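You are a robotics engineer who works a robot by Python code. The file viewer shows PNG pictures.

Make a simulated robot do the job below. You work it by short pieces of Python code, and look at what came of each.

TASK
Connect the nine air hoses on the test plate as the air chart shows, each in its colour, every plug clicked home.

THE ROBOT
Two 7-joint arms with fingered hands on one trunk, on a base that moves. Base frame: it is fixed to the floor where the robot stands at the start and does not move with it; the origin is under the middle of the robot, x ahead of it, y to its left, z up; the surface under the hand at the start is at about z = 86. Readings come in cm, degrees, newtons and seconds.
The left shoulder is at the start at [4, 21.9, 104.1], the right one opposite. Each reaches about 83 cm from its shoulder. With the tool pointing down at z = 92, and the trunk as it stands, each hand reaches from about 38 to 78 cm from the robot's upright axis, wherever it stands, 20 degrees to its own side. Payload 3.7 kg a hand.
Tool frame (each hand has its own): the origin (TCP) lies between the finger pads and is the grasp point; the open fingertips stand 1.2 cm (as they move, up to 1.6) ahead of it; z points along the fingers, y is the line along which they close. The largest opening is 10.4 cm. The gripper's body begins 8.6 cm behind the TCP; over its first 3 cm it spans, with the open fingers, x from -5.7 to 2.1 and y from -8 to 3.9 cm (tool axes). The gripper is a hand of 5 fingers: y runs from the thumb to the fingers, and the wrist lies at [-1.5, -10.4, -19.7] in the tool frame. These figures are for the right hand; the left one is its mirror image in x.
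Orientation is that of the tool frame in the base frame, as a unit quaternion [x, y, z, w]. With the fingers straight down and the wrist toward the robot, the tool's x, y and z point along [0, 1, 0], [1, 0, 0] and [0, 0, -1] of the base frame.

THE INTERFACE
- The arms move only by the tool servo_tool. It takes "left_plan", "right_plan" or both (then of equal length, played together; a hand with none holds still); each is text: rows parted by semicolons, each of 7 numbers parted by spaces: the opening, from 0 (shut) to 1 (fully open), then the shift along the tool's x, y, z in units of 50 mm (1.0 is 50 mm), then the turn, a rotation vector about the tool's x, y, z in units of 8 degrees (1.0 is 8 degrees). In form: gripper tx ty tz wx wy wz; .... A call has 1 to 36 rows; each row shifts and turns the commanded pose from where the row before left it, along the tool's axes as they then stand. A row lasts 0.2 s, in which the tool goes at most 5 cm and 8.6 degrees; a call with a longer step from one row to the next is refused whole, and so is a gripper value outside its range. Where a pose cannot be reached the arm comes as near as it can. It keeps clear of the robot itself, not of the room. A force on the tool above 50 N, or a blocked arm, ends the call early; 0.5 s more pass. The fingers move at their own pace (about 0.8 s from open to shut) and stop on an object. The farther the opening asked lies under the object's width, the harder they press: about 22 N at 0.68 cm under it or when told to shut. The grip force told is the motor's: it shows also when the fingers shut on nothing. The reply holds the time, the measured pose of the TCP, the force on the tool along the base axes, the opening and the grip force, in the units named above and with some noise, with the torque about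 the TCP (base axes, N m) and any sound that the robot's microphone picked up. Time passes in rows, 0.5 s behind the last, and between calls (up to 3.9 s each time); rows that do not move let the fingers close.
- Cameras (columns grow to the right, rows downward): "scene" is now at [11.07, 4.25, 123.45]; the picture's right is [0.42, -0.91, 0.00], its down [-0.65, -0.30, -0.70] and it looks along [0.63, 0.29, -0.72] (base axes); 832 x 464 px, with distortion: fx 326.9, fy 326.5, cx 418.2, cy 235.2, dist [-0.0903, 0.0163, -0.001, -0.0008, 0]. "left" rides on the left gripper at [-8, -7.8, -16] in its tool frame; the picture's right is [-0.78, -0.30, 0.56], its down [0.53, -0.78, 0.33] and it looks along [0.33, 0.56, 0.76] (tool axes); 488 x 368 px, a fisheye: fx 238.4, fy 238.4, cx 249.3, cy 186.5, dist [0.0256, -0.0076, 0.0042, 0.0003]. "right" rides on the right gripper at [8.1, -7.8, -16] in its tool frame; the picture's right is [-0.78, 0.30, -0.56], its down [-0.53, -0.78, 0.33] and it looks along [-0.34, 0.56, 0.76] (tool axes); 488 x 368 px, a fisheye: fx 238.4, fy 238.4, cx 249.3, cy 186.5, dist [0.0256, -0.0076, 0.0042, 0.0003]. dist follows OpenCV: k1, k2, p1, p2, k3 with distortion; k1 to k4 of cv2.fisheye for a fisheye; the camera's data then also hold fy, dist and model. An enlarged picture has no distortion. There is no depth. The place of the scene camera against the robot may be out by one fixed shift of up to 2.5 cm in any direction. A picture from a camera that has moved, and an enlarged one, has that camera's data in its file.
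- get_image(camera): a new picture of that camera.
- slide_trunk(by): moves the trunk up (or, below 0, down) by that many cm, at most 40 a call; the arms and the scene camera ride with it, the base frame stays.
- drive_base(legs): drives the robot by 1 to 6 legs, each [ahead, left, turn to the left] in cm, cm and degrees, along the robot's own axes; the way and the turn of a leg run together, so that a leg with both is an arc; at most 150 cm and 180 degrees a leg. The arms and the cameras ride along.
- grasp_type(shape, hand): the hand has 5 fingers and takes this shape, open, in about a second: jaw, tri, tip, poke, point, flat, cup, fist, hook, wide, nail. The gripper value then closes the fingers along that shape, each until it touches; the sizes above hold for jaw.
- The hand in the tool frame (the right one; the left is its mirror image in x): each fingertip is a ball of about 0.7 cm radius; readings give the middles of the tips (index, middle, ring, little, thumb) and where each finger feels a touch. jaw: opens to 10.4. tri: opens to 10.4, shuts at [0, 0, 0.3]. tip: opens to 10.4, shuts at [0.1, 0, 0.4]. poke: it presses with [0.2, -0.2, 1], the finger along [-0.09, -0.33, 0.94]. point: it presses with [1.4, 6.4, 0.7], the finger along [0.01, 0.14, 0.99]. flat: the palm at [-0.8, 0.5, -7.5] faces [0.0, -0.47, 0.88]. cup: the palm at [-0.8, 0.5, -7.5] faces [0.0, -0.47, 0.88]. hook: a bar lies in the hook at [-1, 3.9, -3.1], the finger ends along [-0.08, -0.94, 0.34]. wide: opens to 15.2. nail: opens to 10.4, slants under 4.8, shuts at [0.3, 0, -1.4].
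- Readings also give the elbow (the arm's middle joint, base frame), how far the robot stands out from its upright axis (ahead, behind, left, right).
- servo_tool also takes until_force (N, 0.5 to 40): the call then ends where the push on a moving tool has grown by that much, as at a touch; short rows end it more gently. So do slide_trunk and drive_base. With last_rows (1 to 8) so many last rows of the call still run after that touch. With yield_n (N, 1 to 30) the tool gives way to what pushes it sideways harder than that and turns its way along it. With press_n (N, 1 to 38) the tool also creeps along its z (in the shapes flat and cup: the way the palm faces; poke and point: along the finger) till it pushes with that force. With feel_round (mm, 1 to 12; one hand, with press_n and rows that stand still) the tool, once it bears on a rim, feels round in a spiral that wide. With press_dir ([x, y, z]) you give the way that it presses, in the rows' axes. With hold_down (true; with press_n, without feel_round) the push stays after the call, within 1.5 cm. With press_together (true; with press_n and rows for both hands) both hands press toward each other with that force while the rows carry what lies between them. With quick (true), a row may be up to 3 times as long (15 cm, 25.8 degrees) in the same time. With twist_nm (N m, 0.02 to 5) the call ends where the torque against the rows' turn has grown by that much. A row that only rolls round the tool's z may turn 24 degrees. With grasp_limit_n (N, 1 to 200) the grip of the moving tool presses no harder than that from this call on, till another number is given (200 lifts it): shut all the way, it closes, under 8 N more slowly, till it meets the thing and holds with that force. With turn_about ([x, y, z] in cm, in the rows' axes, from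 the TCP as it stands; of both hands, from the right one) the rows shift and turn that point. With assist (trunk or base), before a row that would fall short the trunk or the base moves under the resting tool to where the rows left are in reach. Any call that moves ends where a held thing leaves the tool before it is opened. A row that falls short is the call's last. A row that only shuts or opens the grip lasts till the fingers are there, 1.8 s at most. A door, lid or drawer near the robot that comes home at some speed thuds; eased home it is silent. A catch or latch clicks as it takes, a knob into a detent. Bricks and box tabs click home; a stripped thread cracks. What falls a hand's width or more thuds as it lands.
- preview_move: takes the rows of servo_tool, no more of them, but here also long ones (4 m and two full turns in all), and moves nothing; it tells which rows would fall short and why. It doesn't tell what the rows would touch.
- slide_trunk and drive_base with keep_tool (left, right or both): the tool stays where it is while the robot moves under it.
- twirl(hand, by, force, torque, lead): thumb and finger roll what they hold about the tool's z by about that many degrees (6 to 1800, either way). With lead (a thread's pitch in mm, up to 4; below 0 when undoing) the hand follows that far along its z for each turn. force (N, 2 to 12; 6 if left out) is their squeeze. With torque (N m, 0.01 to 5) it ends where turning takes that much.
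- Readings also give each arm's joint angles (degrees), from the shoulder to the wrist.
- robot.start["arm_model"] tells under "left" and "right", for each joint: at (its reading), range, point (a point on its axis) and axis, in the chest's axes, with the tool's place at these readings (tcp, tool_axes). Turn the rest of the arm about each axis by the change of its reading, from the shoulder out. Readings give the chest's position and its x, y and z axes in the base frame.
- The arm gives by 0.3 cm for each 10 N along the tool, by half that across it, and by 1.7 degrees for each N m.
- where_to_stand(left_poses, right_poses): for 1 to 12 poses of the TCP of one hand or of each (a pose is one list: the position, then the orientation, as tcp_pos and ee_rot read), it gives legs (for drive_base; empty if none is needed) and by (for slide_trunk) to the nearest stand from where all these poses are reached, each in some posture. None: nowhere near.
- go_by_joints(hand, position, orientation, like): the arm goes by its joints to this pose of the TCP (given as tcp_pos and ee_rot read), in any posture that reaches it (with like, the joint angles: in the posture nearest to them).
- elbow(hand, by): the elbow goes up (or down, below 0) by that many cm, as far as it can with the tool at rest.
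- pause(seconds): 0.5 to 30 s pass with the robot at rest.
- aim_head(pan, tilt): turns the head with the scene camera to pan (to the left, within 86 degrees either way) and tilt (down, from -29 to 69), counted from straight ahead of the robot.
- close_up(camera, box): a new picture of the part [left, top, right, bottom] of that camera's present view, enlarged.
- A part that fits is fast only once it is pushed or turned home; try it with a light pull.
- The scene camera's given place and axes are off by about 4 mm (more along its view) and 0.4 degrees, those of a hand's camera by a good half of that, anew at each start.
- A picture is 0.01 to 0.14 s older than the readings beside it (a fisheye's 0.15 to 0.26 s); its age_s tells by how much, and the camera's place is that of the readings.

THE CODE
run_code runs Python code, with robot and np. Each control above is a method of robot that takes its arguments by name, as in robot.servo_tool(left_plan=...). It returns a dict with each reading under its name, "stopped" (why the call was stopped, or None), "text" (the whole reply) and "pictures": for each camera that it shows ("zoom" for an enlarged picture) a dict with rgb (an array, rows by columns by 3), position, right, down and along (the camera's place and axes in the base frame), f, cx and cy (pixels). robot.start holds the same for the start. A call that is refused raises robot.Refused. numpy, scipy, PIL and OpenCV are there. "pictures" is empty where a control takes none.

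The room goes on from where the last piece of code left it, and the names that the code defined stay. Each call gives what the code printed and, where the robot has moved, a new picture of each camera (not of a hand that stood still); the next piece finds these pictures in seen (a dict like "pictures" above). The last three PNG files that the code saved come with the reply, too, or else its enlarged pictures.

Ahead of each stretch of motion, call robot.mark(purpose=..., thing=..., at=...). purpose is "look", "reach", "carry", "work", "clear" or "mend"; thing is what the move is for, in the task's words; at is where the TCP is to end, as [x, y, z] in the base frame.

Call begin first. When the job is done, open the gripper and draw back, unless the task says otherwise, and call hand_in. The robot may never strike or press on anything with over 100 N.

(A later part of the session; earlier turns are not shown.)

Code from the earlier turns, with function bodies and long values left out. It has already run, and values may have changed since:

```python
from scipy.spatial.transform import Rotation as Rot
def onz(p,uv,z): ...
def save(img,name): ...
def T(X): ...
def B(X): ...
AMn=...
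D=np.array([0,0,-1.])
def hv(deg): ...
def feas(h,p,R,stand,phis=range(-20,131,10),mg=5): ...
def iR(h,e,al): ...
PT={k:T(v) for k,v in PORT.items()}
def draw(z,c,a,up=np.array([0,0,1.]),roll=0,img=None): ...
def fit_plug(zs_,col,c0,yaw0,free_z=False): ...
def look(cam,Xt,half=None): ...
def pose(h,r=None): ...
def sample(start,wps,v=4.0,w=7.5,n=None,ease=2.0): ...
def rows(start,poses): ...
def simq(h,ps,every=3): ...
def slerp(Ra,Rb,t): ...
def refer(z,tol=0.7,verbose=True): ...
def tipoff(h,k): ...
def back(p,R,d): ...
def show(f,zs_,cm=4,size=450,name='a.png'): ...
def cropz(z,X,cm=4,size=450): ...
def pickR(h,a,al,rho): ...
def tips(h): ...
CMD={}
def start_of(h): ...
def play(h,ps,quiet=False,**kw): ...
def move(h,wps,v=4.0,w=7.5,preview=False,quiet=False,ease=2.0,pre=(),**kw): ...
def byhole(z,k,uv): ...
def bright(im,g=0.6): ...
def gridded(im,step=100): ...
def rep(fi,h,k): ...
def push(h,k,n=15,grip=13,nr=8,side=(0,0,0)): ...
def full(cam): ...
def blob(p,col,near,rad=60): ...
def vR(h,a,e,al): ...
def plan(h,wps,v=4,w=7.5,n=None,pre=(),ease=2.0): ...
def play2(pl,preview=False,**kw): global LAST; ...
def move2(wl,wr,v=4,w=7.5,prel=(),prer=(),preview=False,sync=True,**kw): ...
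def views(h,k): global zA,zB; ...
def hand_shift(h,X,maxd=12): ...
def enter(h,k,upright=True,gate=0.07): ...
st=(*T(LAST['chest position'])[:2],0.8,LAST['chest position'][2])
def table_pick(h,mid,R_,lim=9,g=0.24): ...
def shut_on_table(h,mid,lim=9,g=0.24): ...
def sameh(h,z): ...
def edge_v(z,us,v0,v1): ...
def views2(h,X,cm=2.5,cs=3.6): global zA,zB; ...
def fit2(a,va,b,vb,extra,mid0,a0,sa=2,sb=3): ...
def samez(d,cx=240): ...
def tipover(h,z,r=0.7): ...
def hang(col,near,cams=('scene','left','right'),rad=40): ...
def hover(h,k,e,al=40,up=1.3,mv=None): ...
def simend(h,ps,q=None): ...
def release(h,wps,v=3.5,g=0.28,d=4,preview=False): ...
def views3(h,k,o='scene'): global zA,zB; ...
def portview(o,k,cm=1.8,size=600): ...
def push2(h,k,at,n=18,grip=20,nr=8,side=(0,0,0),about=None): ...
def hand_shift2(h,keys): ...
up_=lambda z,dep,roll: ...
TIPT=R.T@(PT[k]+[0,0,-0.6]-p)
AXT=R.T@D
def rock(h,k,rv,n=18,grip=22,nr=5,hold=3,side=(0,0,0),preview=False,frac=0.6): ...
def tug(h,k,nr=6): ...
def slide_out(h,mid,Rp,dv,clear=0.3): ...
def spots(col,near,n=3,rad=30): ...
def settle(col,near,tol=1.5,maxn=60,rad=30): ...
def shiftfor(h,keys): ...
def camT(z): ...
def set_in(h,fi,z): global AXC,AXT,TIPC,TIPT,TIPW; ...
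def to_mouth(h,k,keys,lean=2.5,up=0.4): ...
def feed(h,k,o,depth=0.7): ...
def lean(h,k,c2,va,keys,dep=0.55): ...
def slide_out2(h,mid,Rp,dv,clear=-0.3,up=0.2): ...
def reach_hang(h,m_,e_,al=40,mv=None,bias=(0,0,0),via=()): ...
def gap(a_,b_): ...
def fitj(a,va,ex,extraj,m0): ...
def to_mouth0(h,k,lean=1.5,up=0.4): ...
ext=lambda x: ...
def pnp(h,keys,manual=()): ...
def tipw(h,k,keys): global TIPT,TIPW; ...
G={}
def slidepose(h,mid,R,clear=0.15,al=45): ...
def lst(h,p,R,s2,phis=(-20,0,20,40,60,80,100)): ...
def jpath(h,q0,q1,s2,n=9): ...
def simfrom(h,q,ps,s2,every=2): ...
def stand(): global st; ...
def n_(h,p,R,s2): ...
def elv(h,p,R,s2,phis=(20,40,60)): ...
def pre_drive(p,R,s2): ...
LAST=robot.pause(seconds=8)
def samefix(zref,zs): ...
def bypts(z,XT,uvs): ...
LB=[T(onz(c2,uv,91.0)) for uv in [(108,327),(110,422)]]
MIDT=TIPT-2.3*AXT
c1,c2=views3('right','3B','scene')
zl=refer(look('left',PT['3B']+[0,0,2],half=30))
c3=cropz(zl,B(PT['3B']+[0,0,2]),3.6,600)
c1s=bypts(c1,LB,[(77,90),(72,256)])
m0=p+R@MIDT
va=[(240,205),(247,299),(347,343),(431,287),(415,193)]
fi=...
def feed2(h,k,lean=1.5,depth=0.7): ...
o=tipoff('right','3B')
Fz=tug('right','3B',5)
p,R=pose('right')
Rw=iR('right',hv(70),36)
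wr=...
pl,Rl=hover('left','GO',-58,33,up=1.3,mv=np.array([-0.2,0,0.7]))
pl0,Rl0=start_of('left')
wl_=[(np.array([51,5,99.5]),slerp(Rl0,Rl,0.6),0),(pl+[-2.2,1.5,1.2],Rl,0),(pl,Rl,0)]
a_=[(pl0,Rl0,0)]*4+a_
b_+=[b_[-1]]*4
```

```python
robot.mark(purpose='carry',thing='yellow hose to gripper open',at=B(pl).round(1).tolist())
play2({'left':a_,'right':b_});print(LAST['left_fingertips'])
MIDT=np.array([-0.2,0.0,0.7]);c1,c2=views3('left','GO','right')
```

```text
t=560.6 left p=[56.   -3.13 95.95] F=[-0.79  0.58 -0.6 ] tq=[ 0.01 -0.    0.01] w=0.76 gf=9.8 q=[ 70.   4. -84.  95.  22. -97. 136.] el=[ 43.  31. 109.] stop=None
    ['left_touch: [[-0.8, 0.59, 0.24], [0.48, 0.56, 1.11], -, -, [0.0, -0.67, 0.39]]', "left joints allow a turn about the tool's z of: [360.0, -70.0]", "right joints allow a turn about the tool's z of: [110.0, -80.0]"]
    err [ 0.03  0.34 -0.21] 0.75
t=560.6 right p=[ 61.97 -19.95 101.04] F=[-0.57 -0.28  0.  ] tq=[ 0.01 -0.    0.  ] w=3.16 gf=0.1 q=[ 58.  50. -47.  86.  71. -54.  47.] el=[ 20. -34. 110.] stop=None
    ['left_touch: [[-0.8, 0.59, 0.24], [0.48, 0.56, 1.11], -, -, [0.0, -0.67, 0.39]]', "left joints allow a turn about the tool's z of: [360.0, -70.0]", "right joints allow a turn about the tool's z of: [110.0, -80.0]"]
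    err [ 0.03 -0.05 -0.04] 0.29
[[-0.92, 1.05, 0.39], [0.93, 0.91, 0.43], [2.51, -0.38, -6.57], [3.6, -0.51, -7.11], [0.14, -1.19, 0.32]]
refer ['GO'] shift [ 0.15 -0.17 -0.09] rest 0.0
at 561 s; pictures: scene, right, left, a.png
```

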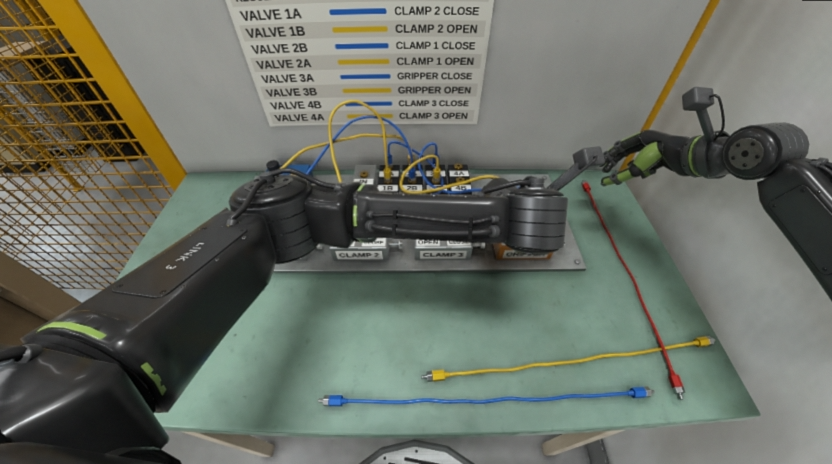

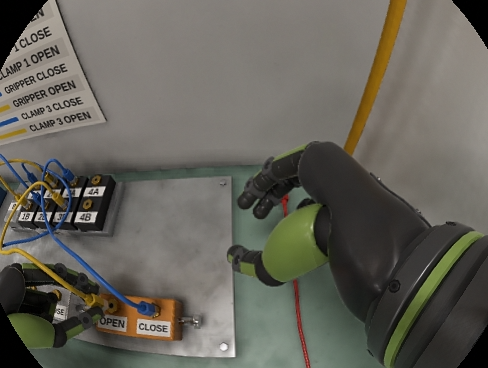

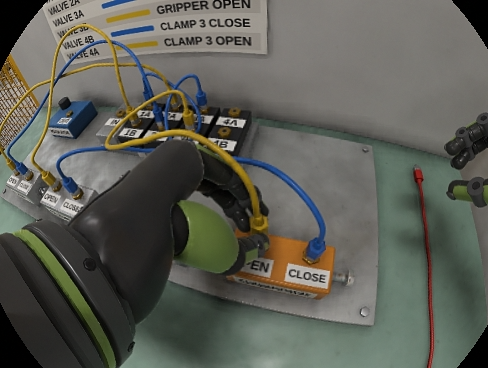

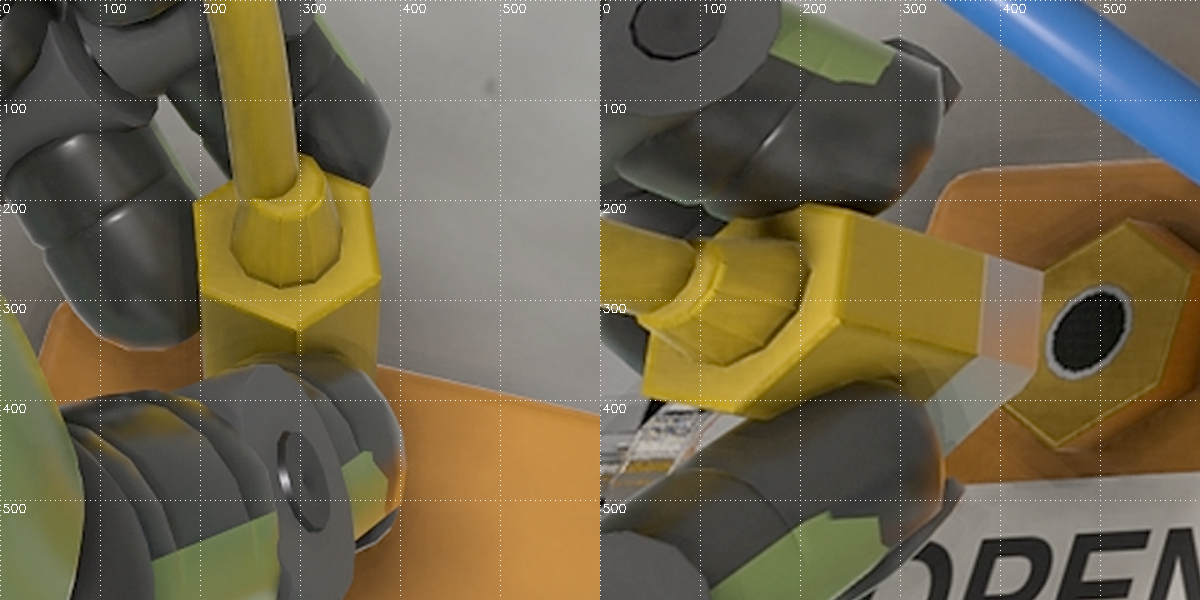

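```python
def want_axis(R,l1,l2):
    y=R[:,1]*[1,1,0];y/=np.linalg.norm(y);e=R[:,2]*[1,1,0];e-=y*(e@y);e/=np.linalg.norm(e)
    w=D+np.tan(np.radians(l1))*y+np.tan(np.radians(l2))*e;return w/np.linalg.norm(w)
def to_mouth1(h,k,l1=1.5,l2=0,up=0.4):
    p,R=pose(h);pc,Rc=start_of(h);dR=Rot.from_rotvec(np.cross(R@AXT,want_axis(R,l1,l2))).as_matrix();R2=dR@Rc
    q=PT[k]+[0,0,up]-dR@R@TIPT+(pc-p)*0.6
    robot.mark(purpose='work',thing='plug into port '+k,at=B(q+[0,0,-1.4]).round(1).tolist())
    move(h,[(q,R2,0)],v=0.6,w=3,ease=1);print(tipoff(h,k))
def feed3(h,k,l1=1.5,l2=0,depth=0.7):
    p,R=pose(h);pc,Rc=start_of(h);dR=Rot.from_rotvec(np.cross(R@AXT,want_axis(R,l1,l2))).as_matrix();R2=dR@Rc;q=PT[k]-dR@R@TIPT+(pc-p)
    move(h,[(q+[0,0,0.2],R2,0),(q+[0,0,-depth],R2,0)],v=0.3,w=2,until_force=4,ease=0.5);print('tip-port',tipoff(h,k))
p,R=pose('left');m0=p+R@MIDT
fx=pnp('left',['4A','4B']);c1s=fx(c1);c2s=byhole(c2,'GO',(488,333))
vb=[(43,393),(140,413),(237,320),(246,208)]
exb=[(c2s,-0.78,-2,(378,355),2),(c2s,-0.78,-3,(386,254),2),(c2s,0,-2,(436,370),3),(c2s,0,-3,(442,272),3)]
fb=fit2(c2s,vb,None,[],exb,m0,D);rep(fb,'left','GO')
va=[(194,203),(203,294),(298,330),(381,281),(369,188)]
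fi=fit2(c2s,vb,c1s,va,exb+[],m0,D,sb=4);rep(fi,'left','GO')
if abs(fb['mid']-fi['mid']).max()<0.4:
    set_in('left',fi,c1s);to_mouth1('left','GO',2,2)
    MIDT=TIPT-2.3*AXT;c1,c2=views3('left','GO','right')
```

```text
pnp ['4A', '4B'] shift [ 0.   -0.07 -0.02] rot [-0.1  -0.01 -0.14] rest [0.01, 0.0]
hole shift [ 0.01 -0.01 -0.  ]
cost 10.8 axis [-0.07 -0.02 -1.  ] | tool mid [-0.04 -0.19  0.71] axis [ 0.57 -0.08  0.82] | tip-port [-0.42 -0.37  1.42]
cost 11.8 axis [-0.07 -0.01 -1.  ] | tool mid [-0.15 -0.24  0.65] axis [ 0.57 -0.08  0.82] | tip-port [-0.43 -0.44  1.53]
t=561.9 left p=[55.87 -2.7  94.89] F=[ 0.   0.  -0.8] tq=[-0.02  0.01 -0.02] w=0.76 gf=10.0 q=[ 70.   5. -90.  96.  14. -97. 140.] el=[ 42.  31. 109.] stop=None
    ['left_touch: [[-0.79, 0.61, 0.26], [0.56, 0.63, 1.07], -, -, [-0.04, -0.69, 0.35]]', "left joints allow a turn about the tool's z of: [360.0, -70.0]"]
    err [ 0.25  0.21 -0.2 ] 0.63
[-0.24  0.    0.47]
at 562 s; pictures: scene, left, a.png
```

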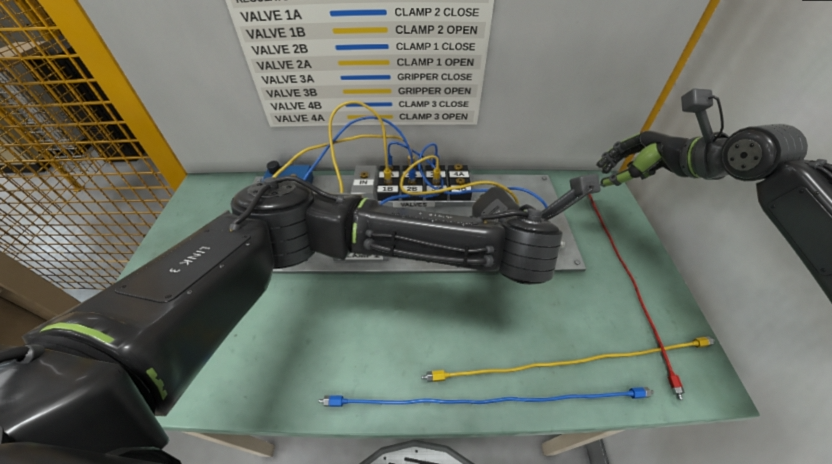

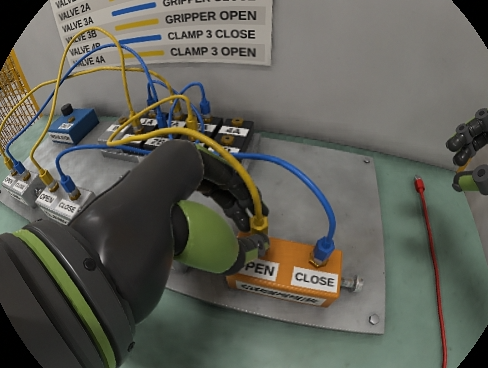

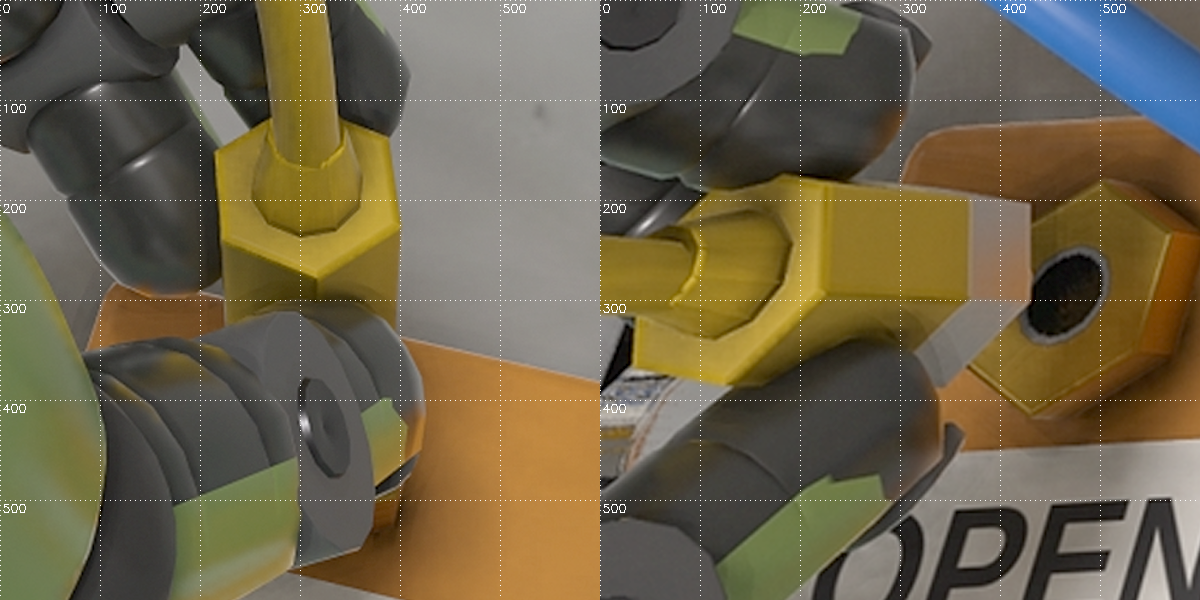

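```python
p,R=pose('left');m0=p+R@MIDT
fx=pnp('left',['4A','4B']);c1s=fx(c1);c2s=byhole(c2,'GO',(464,294))
vb=[(33,367),(130,386),(224,294),(228,182)]
exb=[(c2s,-0.78,-2,(369,299),2),(c2s,-0.78,-3,(369,197),2),(c2s,0,-2,(431,302),3),(c2s,0,-3,(430,204),3)]
fb=fit2(c2s,vb,None,[],exb,m0,D);rep(fb,'left','GO')
va=[(215,151),(223,242),(317,278),(400,229),(389,136)]
fi=fit2(c2s,vb,c1s,va,exb,m0,D,sb=4);rep(fi,'left','GO')
fm=dict(fi);fm['mid']=(fi['mid']+fb['mid'])/2;set_in('left',fm,c1s);o=tipoff('left','GO');print(o)
if np.linalg.norm(o[:2])<0.4:
    feed3('left','GO',2,2)
    if tipoff('left','GO')[2]<-0.1:
        sn=push('left','GO',n=15);print('snap',sn)
c1,c2=views3('left','GO','right')
```

```text
pnp ['4A', '4B'] shift [-0.01  0.03  0.01] rot [ 0.04  0.03 -0.01] rest [0.02, 0.02]
hole shift [ 0.15 -0.03 -0.  ]
cost 5.9 axis [ 0.05  0.   -1.  ] | tool mid [-0.37 -0.02  0.55] axis [ 0.58 -0.07  0.81] | tip-port [-0.01  0.03  0.71]
cost 12.0 axis [ 0.05  0.   -1.  ] | tool mid [-0.26  0.01  0.61] axis [ 0.58 -0.06  0.81] | tip-port [0.01 0.1  0.6 ]
[0.   0.07 0.66]
t=563.7 left p=[55.94 -2.49 94.15] F=[-0.51  0.01 -0.3 ] tq=[-0.05  0.02 -0.01] w=0.72 gf=13.0 q=[ 68.   5. -90.  96.  13. -96. 141.] el=[ 42.  32. 109.] stop=stopped in row 6 (left hand): the force on the tool changed by as much as was asked; the commanded pose now lies on the row's line, as far along as the tool got
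    ['left_touch: [[-0.8, 0.73, 0.32], [0.35, 0.62, 1.16], -, -, [-0.11, -0.61, 0.32]]', "left joints allow a turn about the tool's z of: [360.0, -70.0]", "stopped in row 6 (left hand): the force on the tool changed by as much as was asked; the commanded pose now lies on the row's line, as far along as the tool got"]
    err [ 0.19 -0.03 -0.82] 0.69
tip-port [ 0.07  0.25 -0.08]
at 564 s; pictures: scene, left, a.png
```

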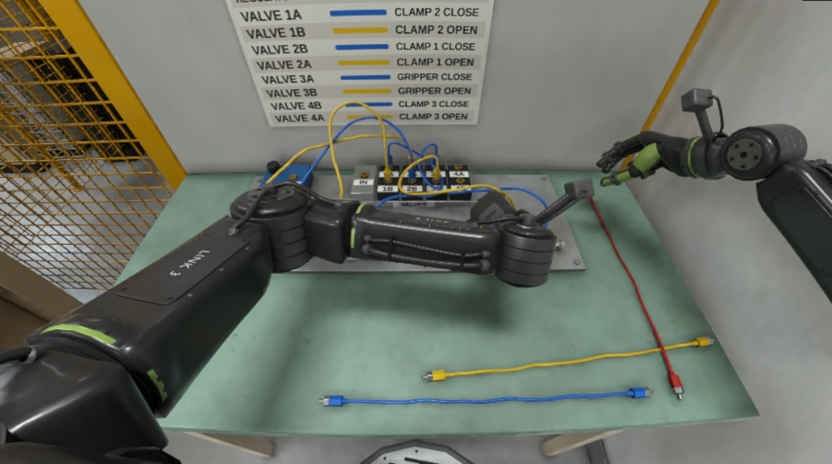

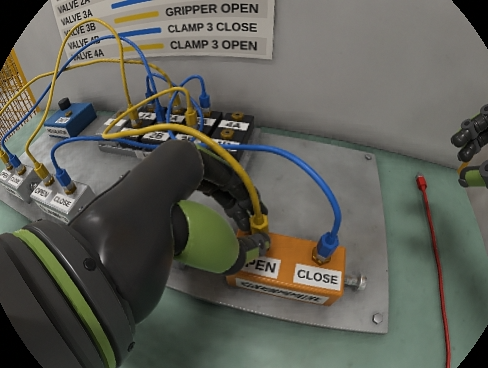

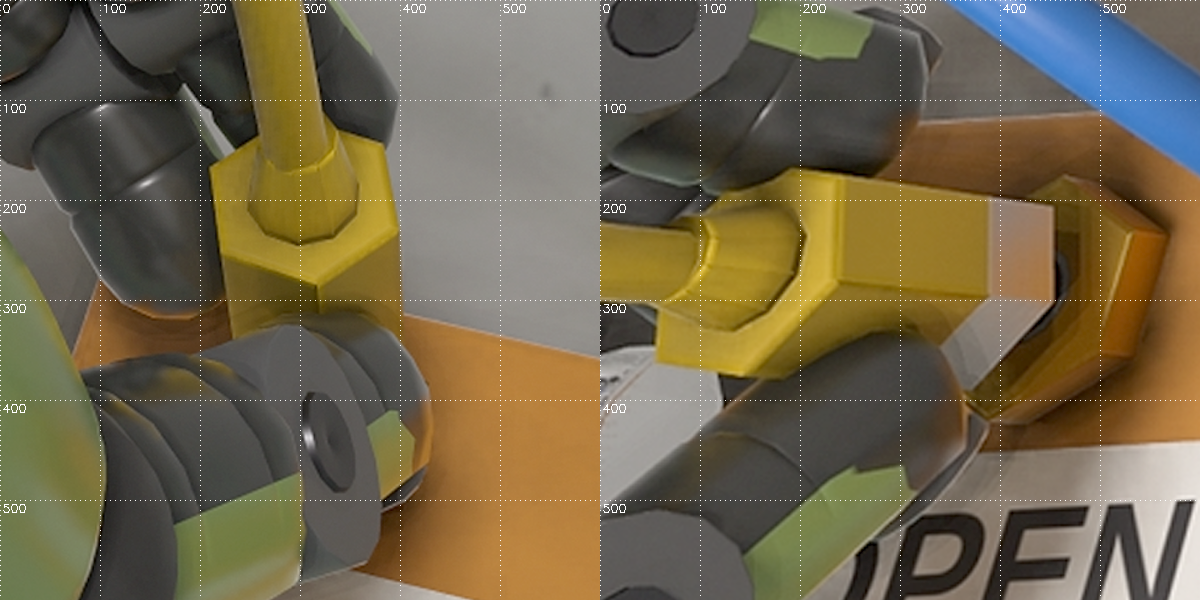

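```python
p,R=pose('left');m0=p+R@MIDT
fx=pnp('left',['4A','4B']);c1s=fx(c1);c2s=byhole(c2,'GO',(425,294))
vb=[(56,362),(147,376),(237,282),(240,172)]
exb=[(c2s,-0.78,-2,(389,296),2),(c2s,-0.78,-3,(390,197),2),(c2s,0,-2,(453,300),3),(c2s,0,-3,(453,207),3)]
fb=fit2(c2s,vb,None,[],exb,m0,D);rep(fb,'left','GO')
va=[(211,166),(222,255),(318,287),(398,232),(384,143)]
fi=fit2(c2s,vb,c1s,va,exb,m0,D,sb=4);rep(fi,'left','GO')
fh=fit2(c1s,va,None,[],[(c1s,None,-1,(231,335),2),(c1s,None,-3,(401,320),2)],m0,D);rep(fh,'left','GO')
save(np.hstack([draw(z,fi['c'],fi['a'],fi['up'],fi['roll'],bright(z['rgb'],.7)) for z in (c1s,c2s)]),'a.png')
```

```text
pnp ['4A', '4B'] shift [ 0.01 -0.03 -0.02] rot [-0.06  0.04 -0.06] rest [0.01, 0.01]
hole shift [ 0.14 -0.09 -0.04]
cost 5.2 axis [ 0.01 -0.07 -1.  ] | tool mid [-0.48 -0.14  0.7 ] axis [ 0.55 -0.13  0.83] | tip-port [-0.03 -0.14 -0.08]
cost 29.7 axis [ 0.02 -0.07 -1.  ] | tool mid [-0.23 -0.07  0.83] axis [ 0.54 -0.12  0.83] | tip-port [ 0.01  0.01 -0.33]
cost 1.0 axis [ 0.06 -0.05 -1.  ] | tool mid [-0.33 -0.2   0.64] axis [ 0.54 -0.08  0.84] | tip-port [-0.05 -0.01 -0.13]
at 564 s; pictures: a.png
```

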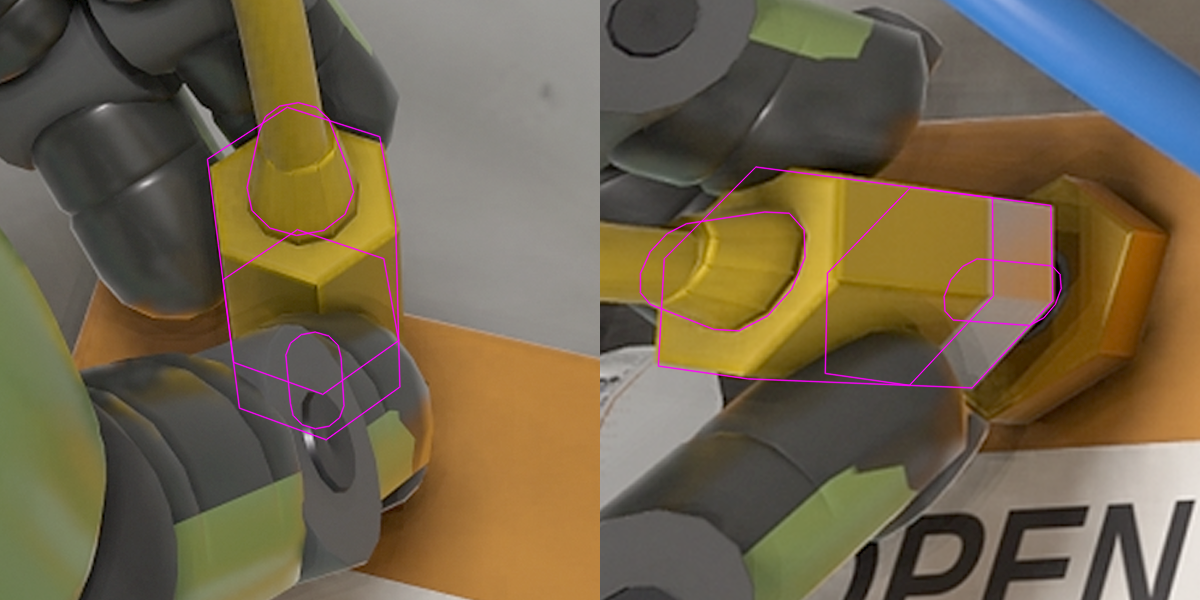

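```python
sn=push('left','GO',n=15,grip=15,side=(0.0,-0.1,0));print('snap',sn)
if not sn: c1,c2=views3('left','GO','right')
```

```text
t=565.5 left p=[56.02 -2.82 93.33] F=[ 0.14  0.17 13.3 ] tq=[-0.06 -0.04  0.02] w=0.69 gf=15.1 q=[ 67.   5. -90.  95.  12. -94. 141.] el=[ 42.  31. 108.] stop=None
    ['left_mean force: [-0.95, 0.94, 10.54]', 'left_touch: [[-0.77, 0.82, 0.4], [0.36, 0.55, 1.08], -, -, [-0.06, -0.66, 0.39]]', 'right_mean force: [0.12, 0.11, -0.03]', "left joints allow a turn about the tool's z of: [360.0, -80.0]", 'heard: snap']
    err [-0.08  0.23  0.82] 0.74
tip-port [ 0.18 -0.09 -0.89] [[-0.78, 1.17, 0.42], [0.8, 0.89, 0.41], [2.51, -0.38, -6.57], [3.6, -0.51, -7.11], [-0.1, -1.13, 0.39]]
snap True
at 566 s; pictures: scene, left
```

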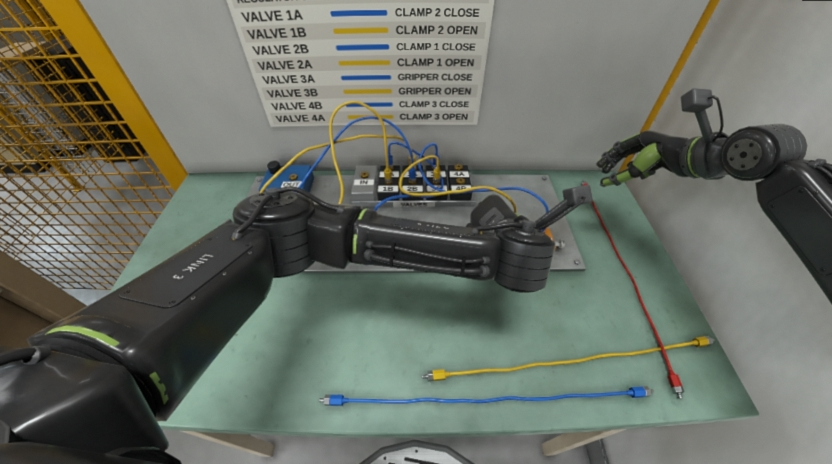

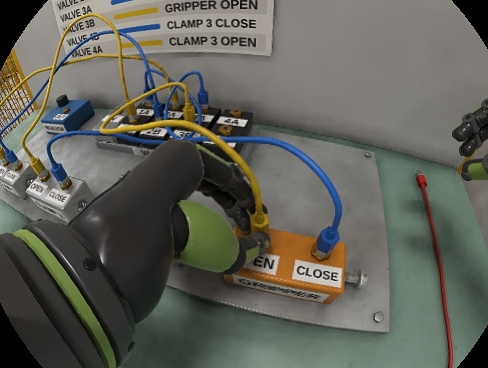

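```python
Fz=tug('left','GO',5);print('pull',Fz)
mid=G['red_n']['mid'];zs=refer(look('scene',mid,half=45));f2=fit_plug([zs],'r',mid,178);print(f2['mid'],f2['yaw']);show(f2,[zs])
s=full('scene');print([T(onz(s,uv,86)).round(1).tolist() for uv in [(640,421),(700,418),(740,417)]])
mid=f2['mid'];sL=(6,31.5,1,120.2)
for s_ in (st,(5.5,22,-5,120.2),sL):
    print('stand',s_)
    for al,rho in ((62,4),(50,7),(45,9)):
        Rp=pickR('right',hv(179),al,rho);pg=slidepose('right',mid,Rp,0,al)
        print(al,'pick',n_('right',pg,Rp,s_),'slid',n_('right',pg+[-7.7,0,0],Rp,s_))
    Rv=pickR('right',[-0.94,0,-0.33],42,2);print('V',n_('right',np.array([22.2,-25.6,86]),Rv,s_),lst('right',np.array([22.2,-25.6,86]),Rv,s_,phis=(60,80,100,110,120)))
```

```text
t=566.9 left p=[55.94 -2.71 93.7 ] F=[ 0.06 -2.06 -4.3 ] tq=[0.02 0.03 0.02] w=0.66 gf=15.3 q=[ 67.   5. -90.  95.  12. -95. 140.] el=[ 42.  32. 108.] stop=None
    ['left_mean force: [-0.72, -1.69, -1.42]', 'left_touch: [[-0.69, 0.63, 0.21], [0.59, 0.58, 1.07], -, -, [0.24, -0.77, 0.36]]', 'right_mean force: [0.0, -0.23, -0.05]', "left joints allow a turn about the tool's z of: [360.0, -70.0]"]
    err [ 0.08 -0.11 -0.37] 0.74
tip-port [ 0.07  0.03 -0.53]
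pull -4.3
[ 29.03 -25.7   86.72] 175.40510205230194
[[24.5, -18.2, 86.0], [24.2, -27.8, 86.0], [24.0, -34.3, 86.0]]
stand (np.float64(5.33225463942323), np.float64(14.767273291313785), -10.36, np.float64(120.25))
62 pick 110..120 slid 110..120
50 pick 120..130 slid 120..120
45 pick 130..130 slid -
V 110..120 110 [87, 59, -125, 127, 69, -109, 145] el[18, -37, 118] | 120 [99, 53, -140, 127, 74, -100, 148] el[20, -35, 122]
stand (5.5, 22, -5, 120.2)
62 pick -10..-10,110..120 slid -10..-10,110..110
50 pick -10..-10,120..120 slid -10..-10,120..120
45 pick -10..-10 slid -10..-10
V -10..-10,110..110 110 [83, 80, -119, 125, 57, -108, 128] el[12, -32, 118]
stand (6, 31.5, 1, 120.2)
62 pick -10..10,100..110 slid -10..10
50 pick -10..0,120..120 slid -10..10
45 pick -10..0,120..120 slid -10..10
V -10..10 100 [-62, 72, 35, 116, 39, -106, 100] el[4, -21, 115]
at 567 s; pictures: scene, left, a.png
```

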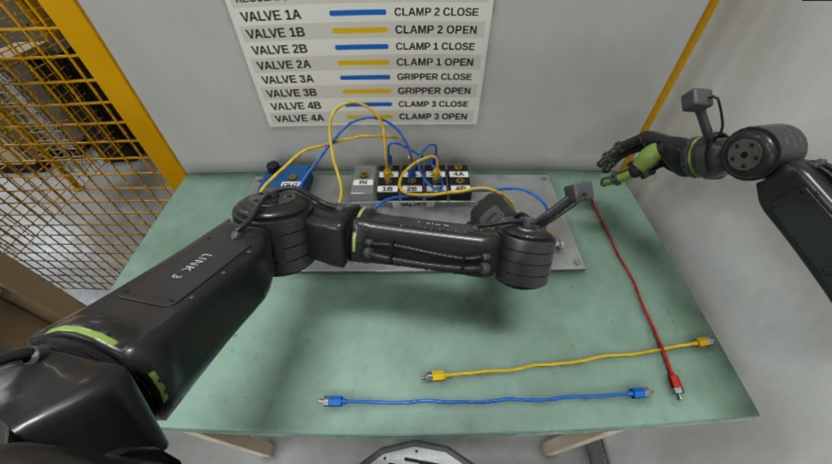

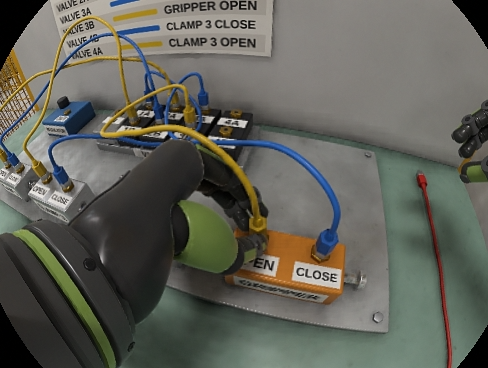

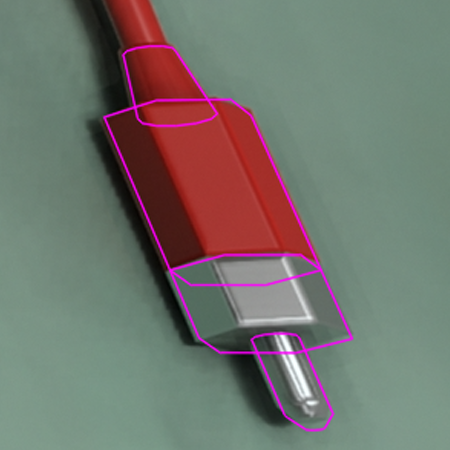

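```python
print(AMn['right']['rng'])
yaw=177;Rp=pickR('right',hv(yaw),62,4);pg=slidepose('right',mid,Rp,0,62);pp=pg+[0.5,0,4]
print(pg,lst('right',pp,Rp,st,phis=(100,105,110,115,120,125)))
q1=[x for x in feas('right',pp,Rp,st,phis=(112,),mg=0) if x[1][5]<0][0][1]
jpath('right',LAST['right_joint angles'],q1,st)
Rv=pickR('right',hv(yaw)*0.94+D*0.33,42,2);pv=np.array([22.3,-25.5,86]);Rh=vR('right',[0,-0.1,-1],hv(75),42)
ps=sample((pp,Rp,0),[(pg,Rp,0),(pg+[-7.7,0.3,0],Rp,0),(pv,Rv,0)],2)
q2=simfrom('right',q1,ps,st,2);print()
wl=[(pv+[0.3,0,4],Rv,0),(np.array([29,-25,102]),slerp(Rv,Rh,0.4),0),(np.array([37,-23,116]),slerp(Rv,Rh,0.8),0),(np.array([41,-11,120.5]),Rh,0),(np.array([41,-11,129.5]),Rh,0)]
q3=simfrom('right',q2,sample((pv,Rv,0),wl,3),st,2)
```

```text
[[ -66.  170.]
 [ -23.  147.]
 [-147.  147.]
 [   2.  144.]
 [-164.  164.]
 [-115.  115.]
 [-172.  172.]]
[ 29.33 -25.71  87.26] 110 [97, 51, -123, 116, 80, -112, 139] el[22, -35, 122] | 115 [102, 49, -129, 116, 83, -108, 140] el[23, -34, 124] | 120 [107, 46, -136, 116, 85, -104, 140] el[23, -33, 125] | 125 [110, 43, -141, 116, 88, -99, 141] el[24, -32, 127]
0.00 tcp [ 62. -20. 101.] el [ 19. -34. 110.] wrist [ 48. -29. 116.] cam [ 53. -20. 119.]
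0.12 tcp [ 59. -16.  99.] el [ 20. -34. 111.] wrist [ 48. -25. 116.] cam [ 54. -17. 118.]
0.25 tcp [ 55. -14.  96.] el [ 21. -34. 113.] wrist [ 47. -22. 116.] cam [ 55. -14. 116.]
0.38 tcp [ 51. -13.  94.] el [ 22. -34. 114.] wrist [ 47. -19. 115.] cam [ 54. -12. 113.]
0.50 tcp [ 47. -14.  92.] el [ 22. -34. 116.] wrist [ 46. -17. 114.] cam [ 54. -11. 110.]
0.62 tcp [ 43. -16.  90.] el [ 22. -34. 118.] wrist [ 44. -15. 113.] cam [ 52. -11. 107.]
0.75 tcp [ 38. -19.  90.] el [ 22. -34. 119.] wrist [ 42. -15. 111.] cam [ 50. -13. 104.]
0.88 tcp [ 34. -22.  90.] el [ 22. -34. 121.] wrist [ 41. -14. 110.] cam [ 48. -15. 102.]
1.00 tcp [ 30. -26.  91.] el [ 22. -34. 123.] wrist [ 38. -15. 109.] cam [ 45. -18. 101.]
0 True [  98.   50. -126.  116.   81. -110.  140.] [ 22. -34. 122.]
2 True [  94.   49. -127.  113.   78. -107.  141.] [ 23. -34. 121.]
4 True [  94.   53. -129.  121.   76. -107.  146.] [ 21. -35. 120.]
6 True [  94.   57. -131.  128.   74. -108.  150.] [ 19. -36. 120.]
8 True [  92.   57. -131.  125.   73. -105.  148.] [ 19. -36. 120.]

0 True [  93.   58. -131.  126.   74. -106.  147.] [ 19. -36. 120.]
2 True [ 102.   63. -129.  133.   76. -110.  143.] [ 16. -37. 122.]
4 True [ 112.   72. -125.  140.   72. -109.  130.] [ 11. -39. 123.]
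6 True [ 120.   80. -120.  143.   71. -106.  114.] [  6. -39. 123.]
8 True [ 127.   87. -114.  141.   75. -100.   98.] [  3. -39. 122.]
10 True [ 132.   89. -108.  136.   82.  -94.   85.] [  2. -39. 121.]
12 True [ 136.   89. -105.  130.   89.  -86.   74.] [  1. -39. 122.]
14 True [ 136.   87. -104.  127.   95.  -76.   68.] [  2. -39. 122.]
16 True [ 135.   82. -105.  129.   95.  -68.   73.] [  4. -39. 124.]
18 True [ 135.   78. -103.  129.   98.  -60.   74.] [  6. -39. 126.]
20 True [139.  73. -99. 122. 105. -66.  72.] [  7. -38. 129.]
22 True [141.  70. -98. 118. 108. -69.  71.] [  8. -38. 130.]
at 567 s; pictures: none, as the robot has not moved
```

```python
pr0,Rr0=start_of('right');pp=slidepose('right',mid,Rp,2.0,62)
wr=[(np.array([46,-25,100]),slerp(Rr0,Rp,0.5),0.28),(pp+[1.5,0,2.5],Rp,0.26),(pp,Rp,0.26)]
b_=plan('right',wr,3.0,w=6.5,ease=3);print(len(b_));simq('right',b_,2)
print(robot.preview_move(right_plan='; '.join(rows((pr0,Rr0),b_)))['text'].split('\n')[:2])
ext=b_+sample((pp,Rp,0),[(pg,Rp,0),(pg+[-7.7,0.3,0],Rp,0),(pv,Rv,0)],3,ease=0.5)
print(len(ext),robot.preview_move(right_plan='; '.join(rows((pr0,Rr0),ext)))['text'].split('\n')[:2])
CMD.pop('left',None);p,R=pose('left');Rl=iR('left',hv(-70),40)
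a_=plan('left',[(back(p,R,3.5),R,0.26),(np.array([50,3,99]),slerp(R,Rl,0.5),0.3),(np.array([43,8,99]),Rl,0.3)],3.0,pre=(0.26,0.26));a_+=[a_[-1]]*(len(b_)-len(a_));print(gap(a_,b_));simq('left',a_,4)
```

```text
19
0 True [ 58.  51. -48.  87.  70. -55.  48.] [ 19. -34. 110.]
2 True [ 58.  55. -49.  94.  64. -62.  60.] [ 18. -35. 111.]
4 True [ 60.  59. -51. 103.  58. -75.  72.] [ 17. -36. 112.]
6 True [ 62.  60. -53. 109.  55. -89.  81.] [ 16. -37. 113.]
8 True [  64.   60.  -56.  114.   53. -104.   90.] [ 17. -37. 113.]
10 True [  70.   60.  -66.  117.   56. -114.  101.] [ 17. -37. 115.]
12 True [  90.   60.  -96.  118.   66. -114.  117.] [ 18. -37. 120.]
14 True [  97.   55. -113.  117.   75. -114.  130.] [ 20. -36. 122.]
16 True [  95.   52. -120.  115.   79. -114.  139.] [ 22. -35. 121.]
18 True [  93.   52. -121.  116.   77. -112.  140.] [ 22. -35. 120.]
['every row is in reach', 'right fingertips at the last pose, as now bent (base frame): [[35.2, -20.8, 88.7], [33.6, -21.1, 89.5], [34.4, -17.6, 95.3], [33.7, -17.5, 96.4], [33.7, -16.5, 88.9]]']
24 ['every row is in reach', 'right fingertips at the last pose, as now bent (base frame): [[28.2, -22.1, 85.3], [26.7, -22.4, 86.1], [27.6, -19.1, 92.1], [26.9, -19.0, 93.1], [26.8, -17.8, 85.7]]']
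[18, 18, 17, 17, 18, 20, 22, 25, 27, 28, 27, 26, 25, 25, 24, 25, 24, 24, 24]
0 True [ 67.   5. -90.  95.  12. -95. 140.] [ 42.  31. 108.]
4 True [  69.   11.  -87.  108.   15. -101.  139.] [ 43.  34. 109.]
8 True [  67.   24.  -87.  134.   17. -104.  141.] [ 42.  42. 109.]
12 True [  66.   27.  -87.  140.   16. -105.  142.] [ 42.  43. 108.]
16 True [  66.   27.  -87.  140.   16. -105.  142.] [ 42.  43. 108.]
18 True [  66.   27.  -87.  140.   16. -105.  142.] [ 42.  43. 108.]
at 567 s; pictures: scene
```

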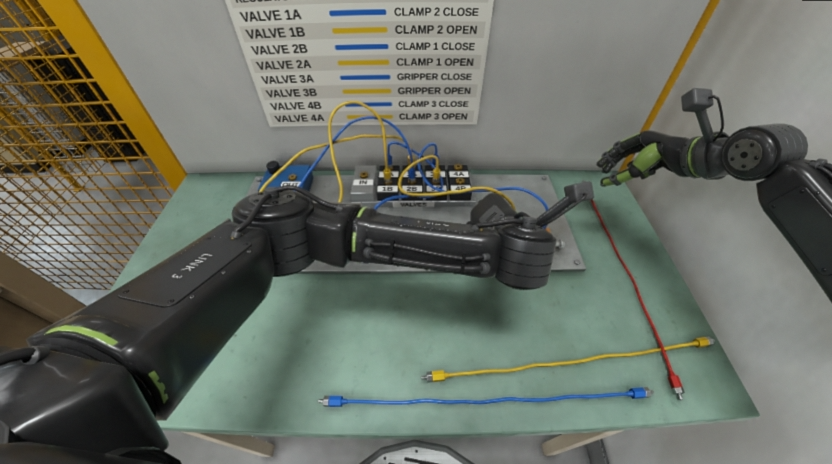

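```python
robot.mark(purpose='reach',thing='near plug of the red hose (regulator out to valve in)',at=B(pg).round(1).tolist())
play2({'left':a_,'right':b_})
zr=look('right',mid,half=36);f1=fit_plug([zr],'r',mid,177);print(f1['mid'],f1['yaw']);show(f1,[zr]);print(tips('right'))
```

```text
t=572.0 left p=[43.13  8.   98.92] F=[-1.43 -0.91 -0.4 ] tq=[-0.02 -0.03 -0.02] w=2.98 gf=0.1 q=[  66.   26.  -87.  140.   16. -105.  142.] el=[ 42.  43. 108.] stop=None
    ["left joints allow a turn about the tool's z of: [360.0, -30.0]", "right joints allow a turn about the tool's z of: [50.0, -290.0]"]
    err [-0.13 -0.    0.08] 0.33
t=572.0 right p=[ 29.48 -25.59  89.23] F=[-0.02 -1.02  0.4 ] tq=[0.   0.06 0.02] w=2.77 gf=0.1 q=[  93.   52. -121.  116.   77. -112.  140.] el=[ 21. -34. 120.] stop=None
    ["left joints allow a turn about the tool's z of: [360.0, -30.0]", "right joints allow a turn about the tool's z of: [50.0, -290.0]"]
    err [-0.15 -0.13  0.03] 0.2
[ 28.99 -25.64  86.72] 177.39352583245832
[[ 29.92 -27.77  88.57]
 [ 28.42 -27.44  89.47]
 [ 29.5  -23.46  88.82]]
at 572 s; pictures: scene, right, left, a.png
```

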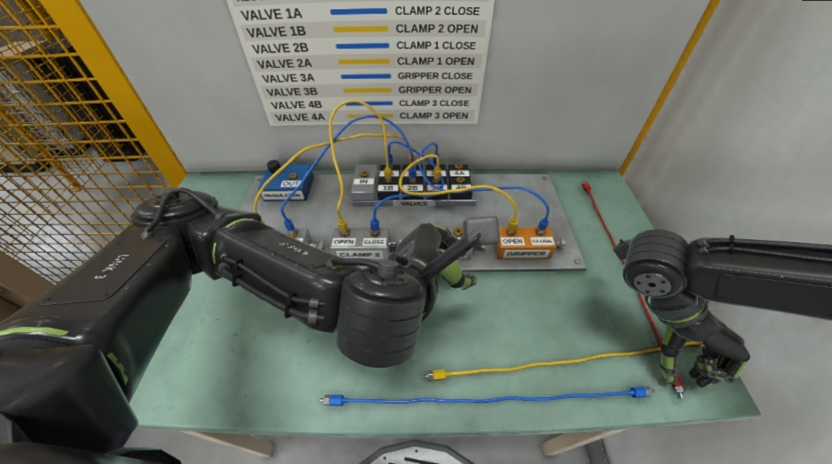

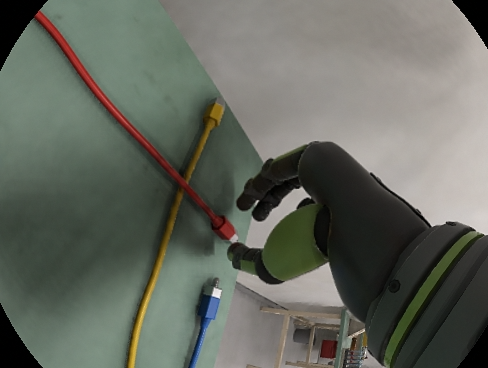

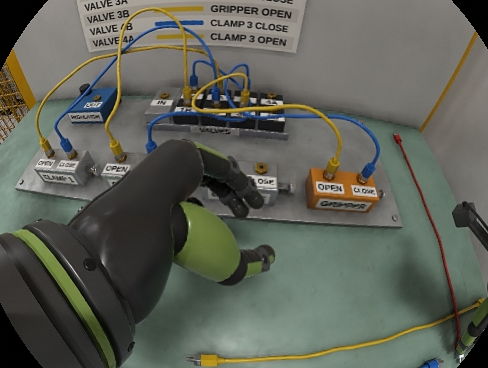

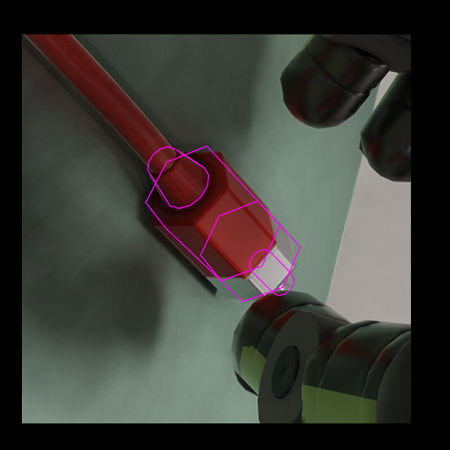

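```python
rr=full('right');ed=[T(onz(zr,uv,86)) for uv in []]
cz=cropz(zr,B(f1['mid']),4,450);print([T(onz(cz,uv,86)).round(2).tolist() for uv in [(358,175),(342,250),(333,292)]])
mid=(mid+f1['mid'])/2;h='right'
p,R=pose(h);pc,_=start_of(h);pg=slidepose(h,mid,Rp,-0.3,62)+(pc-p)*0.7
move(h,[(pg+[0,0,0.8],Rp,0.26),(pg,Rp,0.26)],v=0.6,until_force=2,ease=1);print(tips(h))
touched=bool(LAST['stopped']) or T(LAST[h+'_force'])[2]>1.5
pc,Rc=start_of(h);pc=pc+[0,0,0.2 if touched else 0];play(h,[(pc,Rc,0.22),(pc,Rc,0)],grasp_limit_n=3);print(tips(h),LAST[h+'_fingertips'])
zl=look('right',mid,half=40);save(tipover('right',samez(zl)),'b.png')
```

```text
[[24.02, -29.39, 86.0], [23.94, -27.62, 86.0], [23.9, -26.68, 86.0]]
t=573.6 right p=[ 29.24 -25.81  87.55] F=[ 0.01 -0.41 -1.1 ] tq=[-0.01  0.01  0.  ] w=2.77 gf=0.1 q=[  91.   52. -122.  115.   76. -110.  140.] el=[ 22. -35. 119.] stop=stopped in row 5 (right hand): the force on the tool changed by as much as was asked; the commanded pose now lies on the row's line, as far along as the tool got
    ["right joints allow a turn about the tool's z of: [50.0, -290.0]", "stopped in row 5 (right hand): the force on the tool changed by as much as was asked; the commanded pose now lies on the row's line, as far along as the tool got"]
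    err [-0.04  0.03 -0.57] 0.18
[[ 29.68 -27.99  86.89]
 [ 28.18 -27.66  87.8 ]
 [ 29.25 -23.68  87.14]]
t=575.1 right p=[ 29.16 -25.64  87.74] F=[ 1.19 -0.16  2.1 ] tq=[ 0.03  0.01 -0.01] w=0.65 gf=3.2 q=[  91.   52. -122.  115.   76. -110.  140.] el=[ 22. -35. 119.] stop=None
    ['right_touch: [-, [-0.62, 0.09, 1.06], -, -, [0.23, -0.98, 0.72]]', "right joints allow a turn about the tool's z of: [50.0, -290.0]"]
    err [ 0.08 -0.17  0.01] 0.16
[[ 29.68 -26.73  87.02]
 [ 28.1  -26.05  87.83]
 [ 29.1  -23.99  87.46]] [[0.87, 1.01, 0.43], [-0.95, 0.47, 0.44], [-2.45, -0.66, -5.53], [-3.7, -0.86, -6.26], [-0.05, -1.66, 0.22]]
at 575 s; pictures: scene, right, b.png
```

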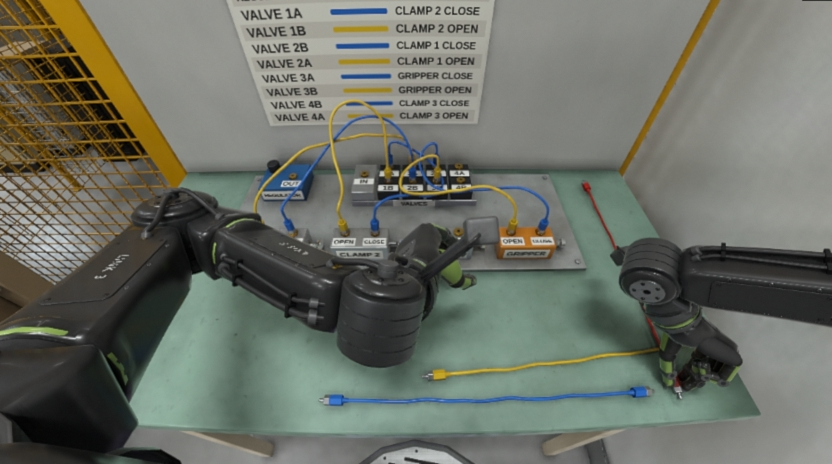

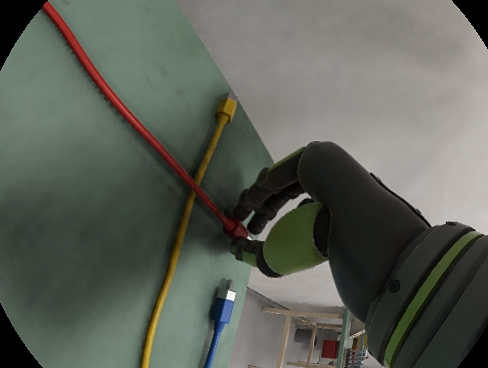

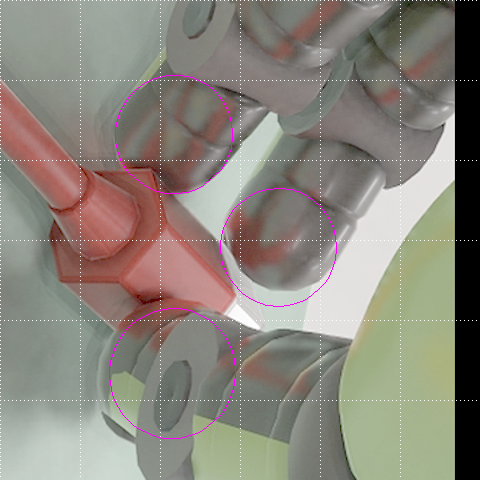

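```python
pc,Rc=start_of('right');q=np.array([21.3,pc[1]+0.1,pc[2]])
robot.mark(purpose='carry',thing='red plug to the table edge',at=B(q).round(1).tolist())
move('right',[(q,Rc,0)],v=1.5,ease=2);print(LAST['right_fingertips'])
a,b=views2('right',[21.9,-25.4,85.6])
```

```text
t=577.2 right p=[ 21.59 -25.48  87.73] F=[-0.38 -0.33 -0.2 ] tq=[-0.   -0.02  0.01] w=0.0 gf=2.6 q=[  89.   61. -124.  130.   72. -112.  148.] el=[ 17. -37. 119.] stop=stopped in row 8 (right hand): the held thing left the tool; the commanded pose is now the measured one
    ["right joints allow a turn about the tool's z of: [20.0, -310.0]", 'stopped in row 8 (right hand): the held thing left the tool; the commanded pose is now the measured one']
    err [-0.29 -0.23  0.02] 0.16
[[0.83, 0.32, 0.39], [-0.91, 0.44, 0.43], [-2.45, -0.66, -5.53], [-3.63, -0.94, -6.16], [0.11, -0.73, 0.34]]
at 578 s; pictures: scene, right, a.png
```

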